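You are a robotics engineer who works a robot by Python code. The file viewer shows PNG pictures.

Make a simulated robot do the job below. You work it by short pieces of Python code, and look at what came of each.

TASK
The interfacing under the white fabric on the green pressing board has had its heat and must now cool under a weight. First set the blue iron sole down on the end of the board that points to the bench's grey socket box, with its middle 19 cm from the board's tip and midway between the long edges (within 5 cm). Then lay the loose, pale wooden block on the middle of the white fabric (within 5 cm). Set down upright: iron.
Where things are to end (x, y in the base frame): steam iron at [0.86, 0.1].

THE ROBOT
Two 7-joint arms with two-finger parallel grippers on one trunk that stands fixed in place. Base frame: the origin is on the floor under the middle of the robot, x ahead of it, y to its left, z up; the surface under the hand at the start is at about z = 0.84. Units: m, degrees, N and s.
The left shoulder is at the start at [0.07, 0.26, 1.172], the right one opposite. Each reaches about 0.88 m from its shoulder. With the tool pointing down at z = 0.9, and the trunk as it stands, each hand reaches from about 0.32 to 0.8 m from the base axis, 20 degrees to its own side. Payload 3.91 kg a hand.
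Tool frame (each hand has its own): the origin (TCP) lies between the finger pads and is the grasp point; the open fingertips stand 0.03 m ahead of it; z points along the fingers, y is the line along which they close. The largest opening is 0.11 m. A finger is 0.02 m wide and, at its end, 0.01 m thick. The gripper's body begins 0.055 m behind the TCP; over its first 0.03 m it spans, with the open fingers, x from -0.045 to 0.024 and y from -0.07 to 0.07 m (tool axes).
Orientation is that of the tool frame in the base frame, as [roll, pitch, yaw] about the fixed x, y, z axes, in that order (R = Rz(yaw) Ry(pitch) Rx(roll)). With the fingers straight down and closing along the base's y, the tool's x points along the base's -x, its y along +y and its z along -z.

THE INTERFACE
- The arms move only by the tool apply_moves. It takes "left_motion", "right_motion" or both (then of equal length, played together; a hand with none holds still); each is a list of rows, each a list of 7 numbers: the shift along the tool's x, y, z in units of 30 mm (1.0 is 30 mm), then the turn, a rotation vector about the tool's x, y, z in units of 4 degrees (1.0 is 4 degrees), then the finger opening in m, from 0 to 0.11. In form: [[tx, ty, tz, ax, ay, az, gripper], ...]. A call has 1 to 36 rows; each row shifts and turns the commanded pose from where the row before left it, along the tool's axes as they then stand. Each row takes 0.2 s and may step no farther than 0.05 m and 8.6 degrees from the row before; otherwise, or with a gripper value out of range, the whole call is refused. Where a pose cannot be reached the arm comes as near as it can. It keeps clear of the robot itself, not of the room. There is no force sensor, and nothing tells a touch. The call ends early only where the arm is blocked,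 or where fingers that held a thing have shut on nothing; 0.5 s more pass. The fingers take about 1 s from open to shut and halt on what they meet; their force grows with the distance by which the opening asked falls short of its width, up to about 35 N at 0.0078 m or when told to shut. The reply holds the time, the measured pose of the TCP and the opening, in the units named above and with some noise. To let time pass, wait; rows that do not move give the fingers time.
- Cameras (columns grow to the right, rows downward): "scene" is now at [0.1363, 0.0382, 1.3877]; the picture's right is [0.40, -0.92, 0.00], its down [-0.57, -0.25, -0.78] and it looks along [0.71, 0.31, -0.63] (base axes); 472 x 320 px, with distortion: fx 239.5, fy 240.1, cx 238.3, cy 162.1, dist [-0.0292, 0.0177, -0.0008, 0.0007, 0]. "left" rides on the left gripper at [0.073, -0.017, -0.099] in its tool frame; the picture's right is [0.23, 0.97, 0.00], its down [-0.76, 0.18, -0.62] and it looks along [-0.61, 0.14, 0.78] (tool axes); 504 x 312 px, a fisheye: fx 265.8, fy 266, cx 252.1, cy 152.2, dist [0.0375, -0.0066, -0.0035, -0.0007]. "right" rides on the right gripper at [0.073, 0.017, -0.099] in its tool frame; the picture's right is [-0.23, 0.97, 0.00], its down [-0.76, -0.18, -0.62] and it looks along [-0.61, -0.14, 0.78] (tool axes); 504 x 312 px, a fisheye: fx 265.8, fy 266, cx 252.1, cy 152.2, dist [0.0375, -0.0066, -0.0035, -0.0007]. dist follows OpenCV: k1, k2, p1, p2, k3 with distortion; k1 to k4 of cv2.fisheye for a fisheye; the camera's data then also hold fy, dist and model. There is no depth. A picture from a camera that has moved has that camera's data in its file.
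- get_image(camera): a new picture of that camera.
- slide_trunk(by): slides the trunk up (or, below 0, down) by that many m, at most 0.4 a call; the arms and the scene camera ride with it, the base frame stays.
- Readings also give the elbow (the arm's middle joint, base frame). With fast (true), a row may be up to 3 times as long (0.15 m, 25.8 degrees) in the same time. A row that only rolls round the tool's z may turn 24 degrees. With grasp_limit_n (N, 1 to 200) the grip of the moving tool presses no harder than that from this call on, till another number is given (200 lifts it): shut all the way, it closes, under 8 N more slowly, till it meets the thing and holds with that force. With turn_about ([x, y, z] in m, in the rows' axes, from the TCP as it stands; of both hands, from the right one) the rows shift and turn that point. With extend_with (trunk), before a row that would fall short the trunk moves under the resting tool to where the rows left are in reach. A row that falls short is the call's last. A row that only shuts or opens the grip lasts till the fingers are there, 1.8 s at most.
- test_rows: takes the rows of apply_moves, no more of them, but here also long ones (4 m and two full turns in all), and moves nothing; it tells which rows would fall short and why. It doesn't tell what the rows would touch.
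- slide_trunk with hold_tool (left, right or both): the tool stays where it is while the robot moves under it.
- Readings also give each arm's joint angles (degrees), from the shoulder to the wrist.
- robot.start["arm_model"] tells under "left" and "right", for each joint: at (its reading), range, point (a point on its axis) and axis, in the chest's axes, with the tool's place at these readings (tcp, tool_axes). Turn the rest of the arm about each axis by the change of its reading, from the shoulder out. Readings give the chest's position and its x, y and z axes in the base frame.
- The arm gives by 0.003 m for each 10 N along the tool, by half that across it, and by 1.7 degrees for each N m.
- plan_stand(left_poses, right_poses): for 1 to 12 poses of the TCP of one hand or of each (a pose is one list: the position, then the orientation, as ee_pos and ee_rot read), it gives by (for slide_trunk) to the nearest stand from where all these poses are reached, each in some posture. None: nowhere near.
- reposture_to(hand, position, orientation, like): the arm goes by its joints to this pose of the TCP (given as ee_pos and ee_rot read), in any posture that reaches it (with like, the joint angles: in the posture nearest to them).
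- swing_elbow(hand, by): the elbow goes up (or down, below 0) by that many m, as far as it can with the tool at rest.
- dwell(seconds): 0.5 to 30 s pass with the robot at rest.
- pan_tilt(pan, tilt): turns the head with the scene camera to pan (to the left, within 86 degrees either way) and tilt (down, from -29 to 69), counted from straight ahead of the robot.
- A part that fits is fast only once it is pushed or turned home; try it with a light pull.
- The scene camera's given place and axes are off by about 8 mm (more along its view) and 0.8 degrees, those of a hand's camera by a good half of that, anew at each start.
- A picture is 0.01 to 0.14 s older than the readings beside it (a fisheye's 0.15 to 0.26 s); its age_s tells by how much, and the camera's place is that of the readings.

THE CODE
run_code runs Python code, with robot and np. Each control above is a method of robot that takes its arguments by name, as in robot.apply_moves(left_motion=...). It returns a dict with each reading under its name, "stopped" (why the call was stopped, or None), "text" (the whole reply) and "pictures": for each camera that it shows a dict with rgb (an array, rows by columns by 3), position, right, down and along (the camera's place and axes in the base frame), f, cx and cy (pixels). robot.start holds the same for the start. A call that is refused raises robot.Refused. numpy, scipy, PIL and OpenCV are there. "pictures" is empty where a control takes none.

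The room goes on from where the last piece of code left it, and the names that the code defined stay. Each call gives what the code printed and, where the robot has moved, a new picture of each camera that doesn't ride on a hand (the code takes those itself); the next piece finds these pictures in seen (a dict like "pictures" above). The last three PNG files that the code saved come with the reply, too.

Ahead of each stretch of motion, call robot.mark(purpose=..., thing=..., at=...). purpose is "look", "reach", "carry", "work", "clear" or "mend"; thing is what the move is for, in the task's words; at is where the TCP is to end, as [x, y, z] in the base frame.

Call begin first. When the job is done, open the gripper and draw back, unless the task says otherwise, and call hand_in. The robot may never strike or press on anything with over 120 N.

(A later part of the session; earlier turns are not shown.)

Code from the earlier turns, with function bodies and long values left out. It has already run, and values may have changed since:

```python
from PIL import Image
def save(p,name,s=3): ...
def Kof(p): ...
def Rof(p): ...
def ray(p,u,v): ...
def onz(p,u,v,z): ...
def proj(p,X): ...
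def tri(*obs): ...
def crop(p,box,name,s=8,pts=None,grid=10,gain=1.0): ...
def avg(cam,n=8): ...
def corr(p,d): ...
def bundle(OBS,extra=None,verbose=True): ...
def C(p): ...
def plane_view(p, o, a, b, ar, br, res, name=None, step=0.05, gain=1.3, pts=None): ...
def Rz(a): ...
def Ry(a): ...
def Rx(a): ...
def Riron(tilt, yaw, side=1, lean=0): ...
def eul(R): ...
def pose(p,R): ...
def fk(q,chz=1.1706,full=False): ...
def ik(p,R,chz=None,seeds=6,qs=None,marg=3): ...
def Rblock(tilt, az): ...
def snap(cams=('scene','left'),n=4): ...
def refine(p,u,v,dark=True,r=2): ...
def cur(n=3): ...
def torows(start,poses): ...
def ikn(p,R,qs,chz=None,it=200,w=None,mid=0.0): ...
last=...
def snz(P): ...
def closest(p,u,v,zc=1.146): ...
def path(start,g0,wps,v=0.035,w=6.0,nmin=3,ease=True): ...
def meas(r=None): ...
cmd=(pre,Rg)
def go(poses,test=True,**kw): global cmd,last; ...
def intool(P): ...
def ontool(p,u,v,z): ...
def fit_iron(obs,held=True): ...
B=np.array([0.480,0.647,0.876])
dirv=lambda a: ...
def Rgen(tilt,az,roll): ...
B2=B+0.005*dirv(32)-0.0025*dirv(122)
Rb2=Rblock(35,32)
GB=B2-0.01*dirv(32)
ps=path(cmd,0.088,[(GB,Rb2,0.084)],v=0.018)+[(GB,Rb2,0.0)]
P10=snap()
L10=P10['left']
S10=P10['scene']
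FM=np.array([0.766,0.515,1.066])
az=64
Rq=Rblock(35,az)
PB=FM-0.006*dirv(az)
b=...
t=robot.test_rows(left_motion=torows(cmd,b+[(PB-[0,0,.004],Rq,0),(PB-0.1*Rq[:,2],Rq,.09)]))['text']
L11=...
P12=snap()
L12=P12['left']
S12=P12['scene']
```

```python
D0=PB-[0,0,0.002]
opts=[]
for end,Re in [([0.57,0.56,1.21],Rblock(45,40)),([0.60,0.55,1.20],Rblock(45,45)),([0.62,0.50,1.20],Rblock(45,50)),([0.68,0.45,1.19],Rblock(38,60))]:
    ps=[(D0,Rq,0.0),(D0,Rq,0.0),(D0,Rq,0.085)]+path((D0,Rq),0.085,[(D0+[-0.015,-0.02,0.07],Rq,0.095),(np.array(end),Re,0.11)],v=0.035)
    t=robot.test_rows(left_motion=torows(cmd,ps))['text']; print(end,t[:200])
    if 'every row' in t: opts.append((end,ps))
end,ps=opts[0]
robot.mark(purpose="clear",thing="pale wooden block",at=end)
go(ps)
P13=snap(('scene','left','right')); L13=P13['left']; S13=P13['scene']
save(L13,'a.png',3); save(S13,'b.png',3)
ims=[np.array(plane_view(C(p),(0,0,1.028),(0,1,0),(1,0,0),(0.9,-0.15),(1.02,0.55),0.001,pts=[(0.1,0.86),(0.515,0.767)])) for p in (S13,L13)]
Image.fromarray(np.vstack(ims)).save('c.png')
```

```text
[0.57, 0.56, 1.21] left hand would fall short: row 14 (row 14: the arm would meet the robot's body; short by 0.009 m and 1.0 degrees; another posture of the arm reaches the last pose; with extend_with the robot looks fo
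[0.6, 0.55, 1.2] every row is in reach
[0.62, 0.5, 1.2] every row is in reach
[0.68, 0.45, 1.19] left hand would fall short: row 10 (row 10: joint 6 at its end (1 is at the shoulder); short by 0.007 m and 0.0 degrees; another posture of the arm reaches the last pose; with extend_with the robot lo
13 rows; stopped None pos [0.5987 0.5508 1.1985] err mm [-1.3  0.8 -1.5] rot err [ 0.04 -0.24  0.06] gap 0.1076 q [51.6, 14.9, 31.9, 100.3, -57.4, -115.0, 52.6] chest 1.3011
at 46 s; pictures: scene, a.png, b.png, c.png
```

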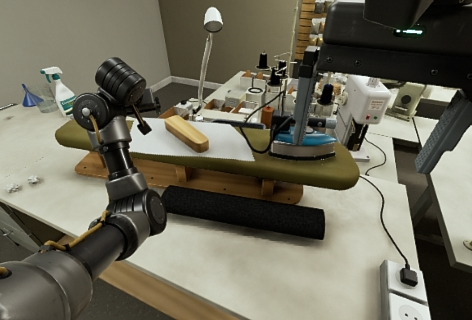

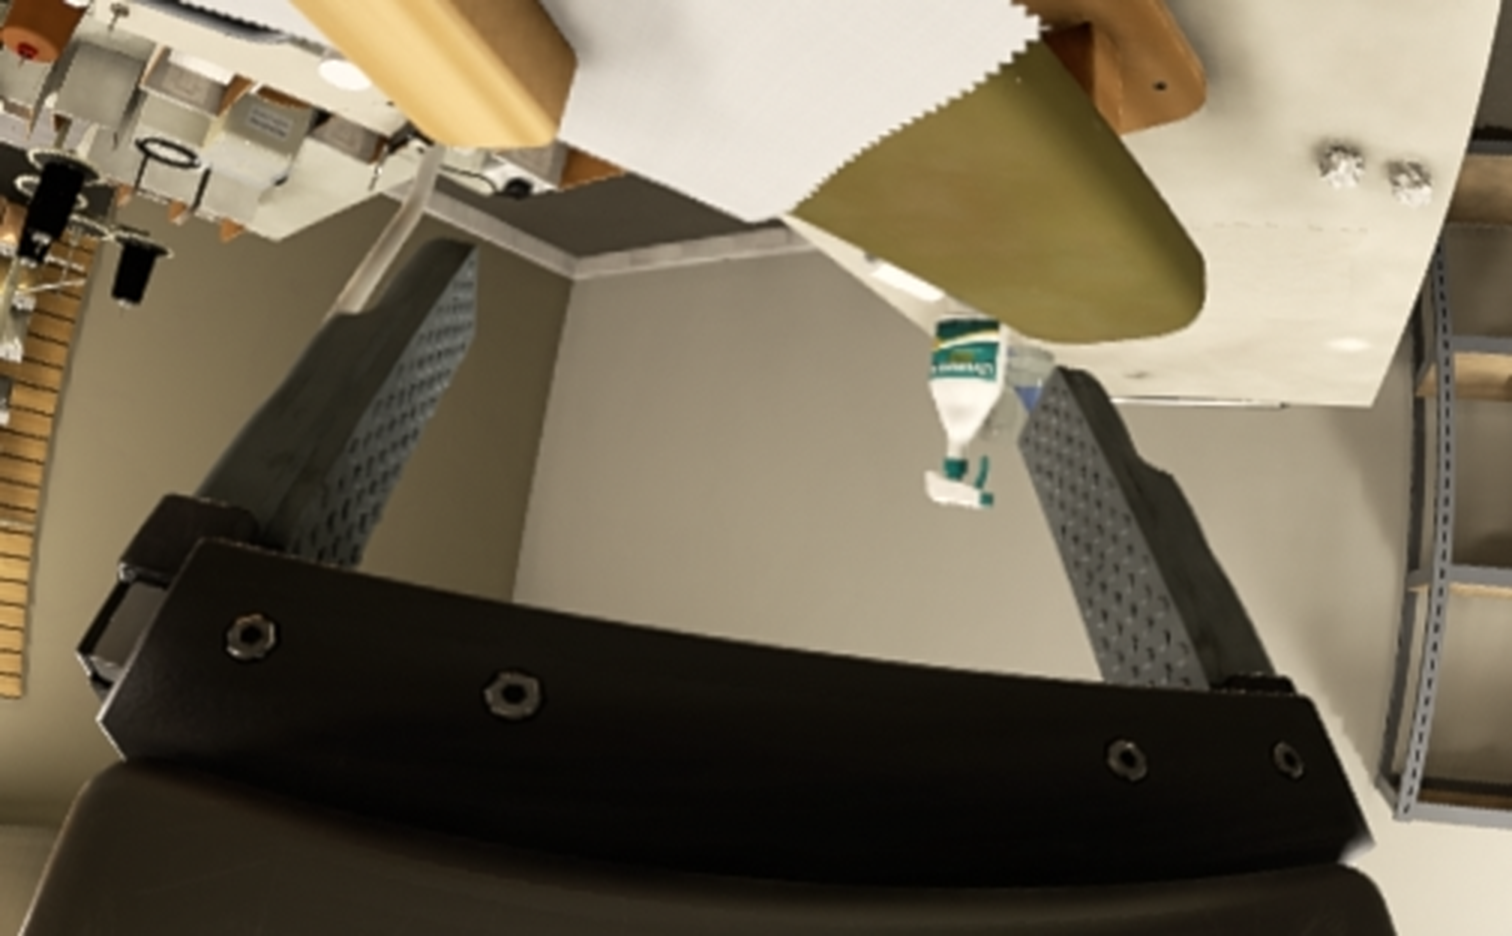

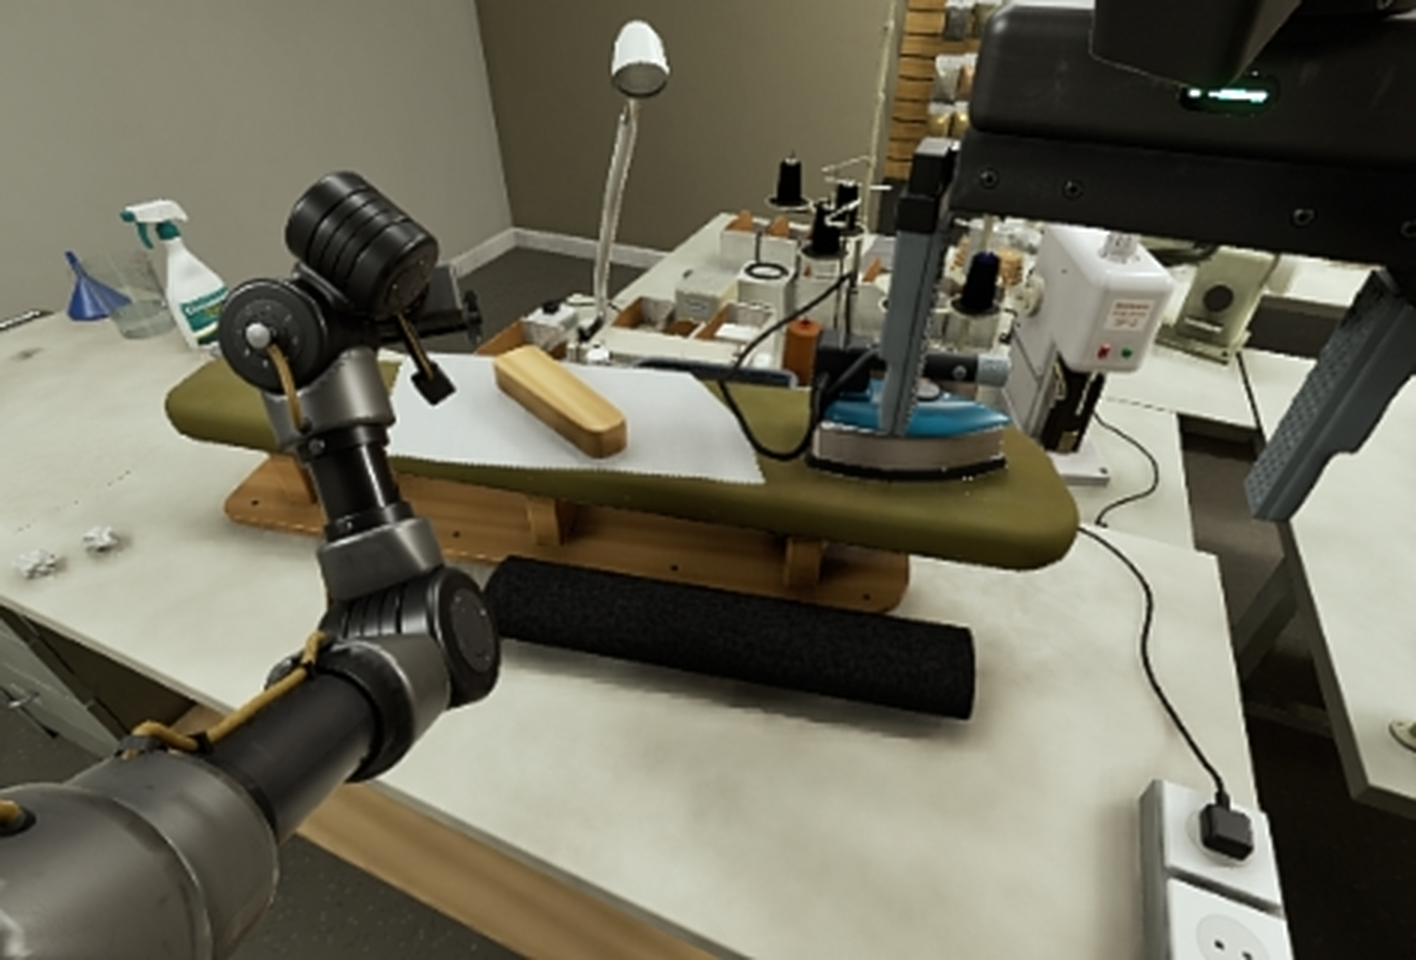

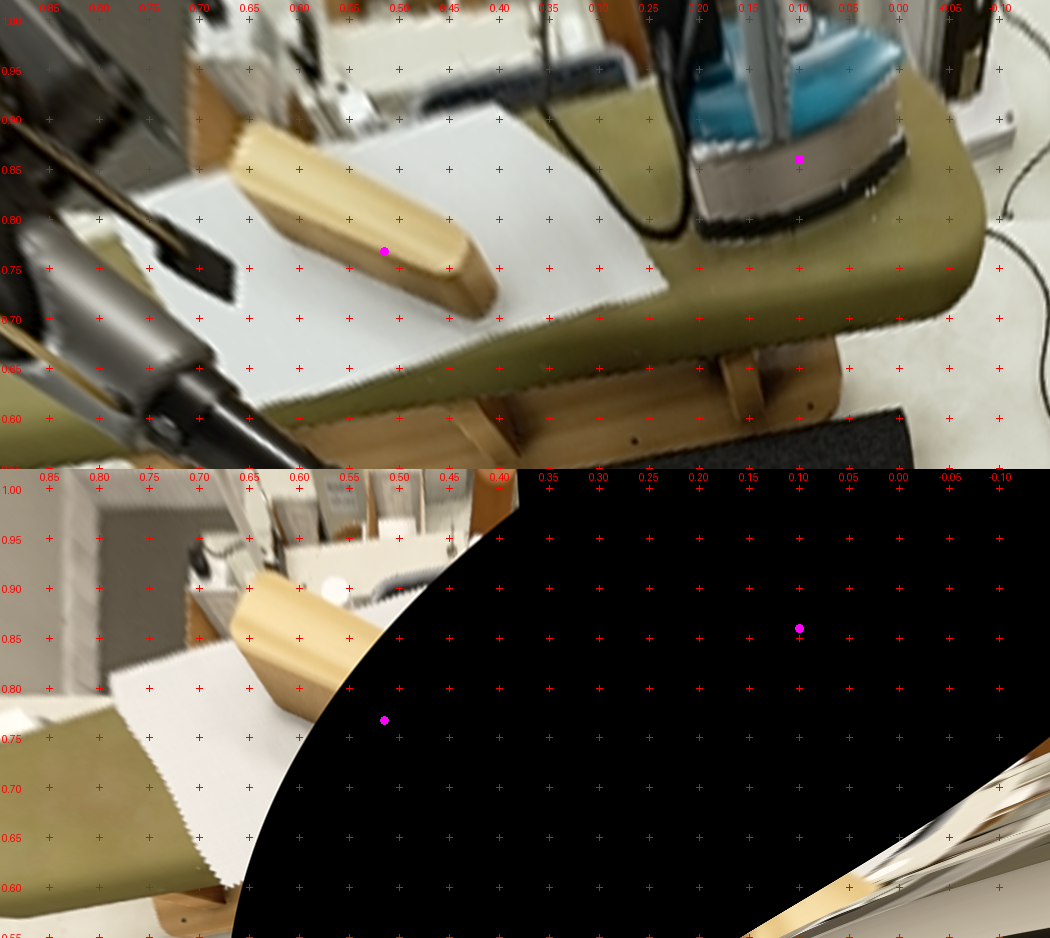

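```python
plane_view(C(S13),(0,0,1.062),(0,1,0),(1,0,0),(0.7,0.33),(0.9,0.62),0.0004,'a.png',pts=[(0.515,0.767)])
crop(C(S13),(250,100,370,195),'b.png',8,gain=1.5,pts=[[0.8655,-0.0074,1.029],[0.7741,0.1993,1.03]])
tip=np.array([onz(C(S13),u,v,1.015) for u,v in [(345,147),(350,153),(354,160)]]); print(tip.round(3),((np.array([0.853,0.1,0])-tip)@dirv(101.25)).round(3))
print(last['left_elbow'])
```

```text
[[ 0.951 -0.039  1.015]
 [ 0.92  -0.057  1.015]
 [ 0.883 -0.072  1.015]] [0.155 0.167 0.175]
[0.3701, 0.3751, 1.1008]
at 46 s; pictures: a.png, b.png
```

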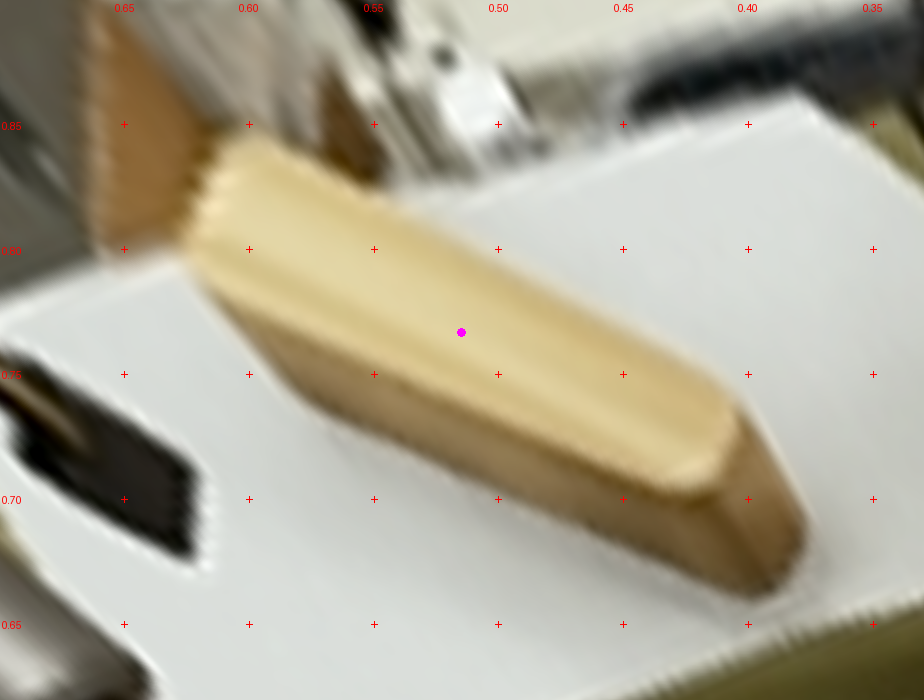

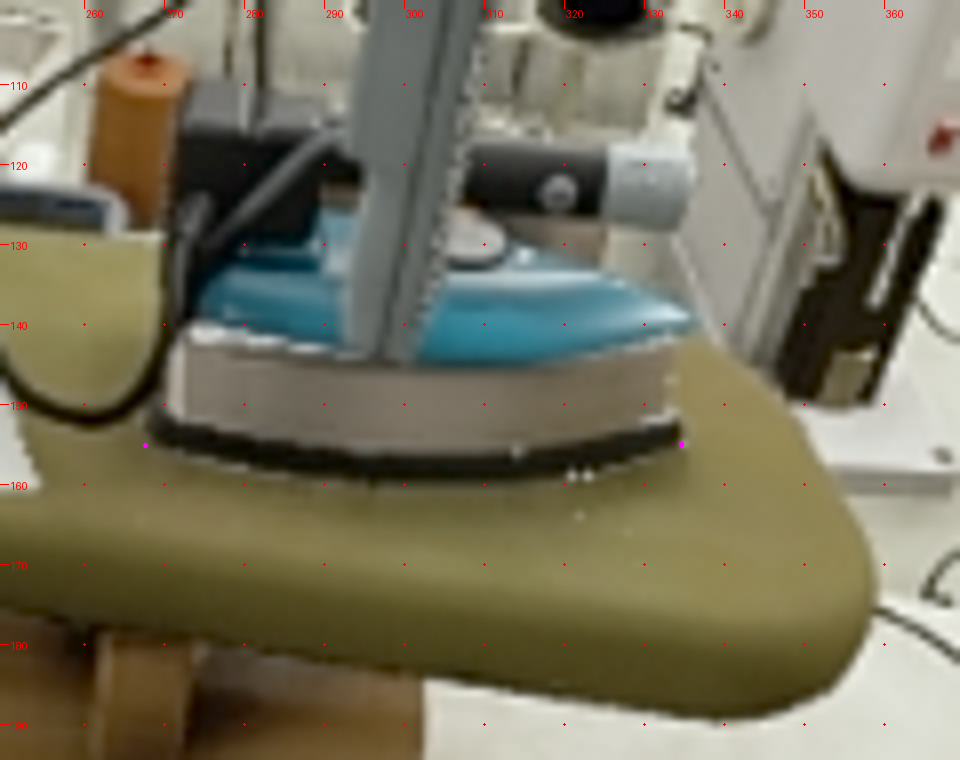

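Request:
hand_in()

```text
Handed in.
```

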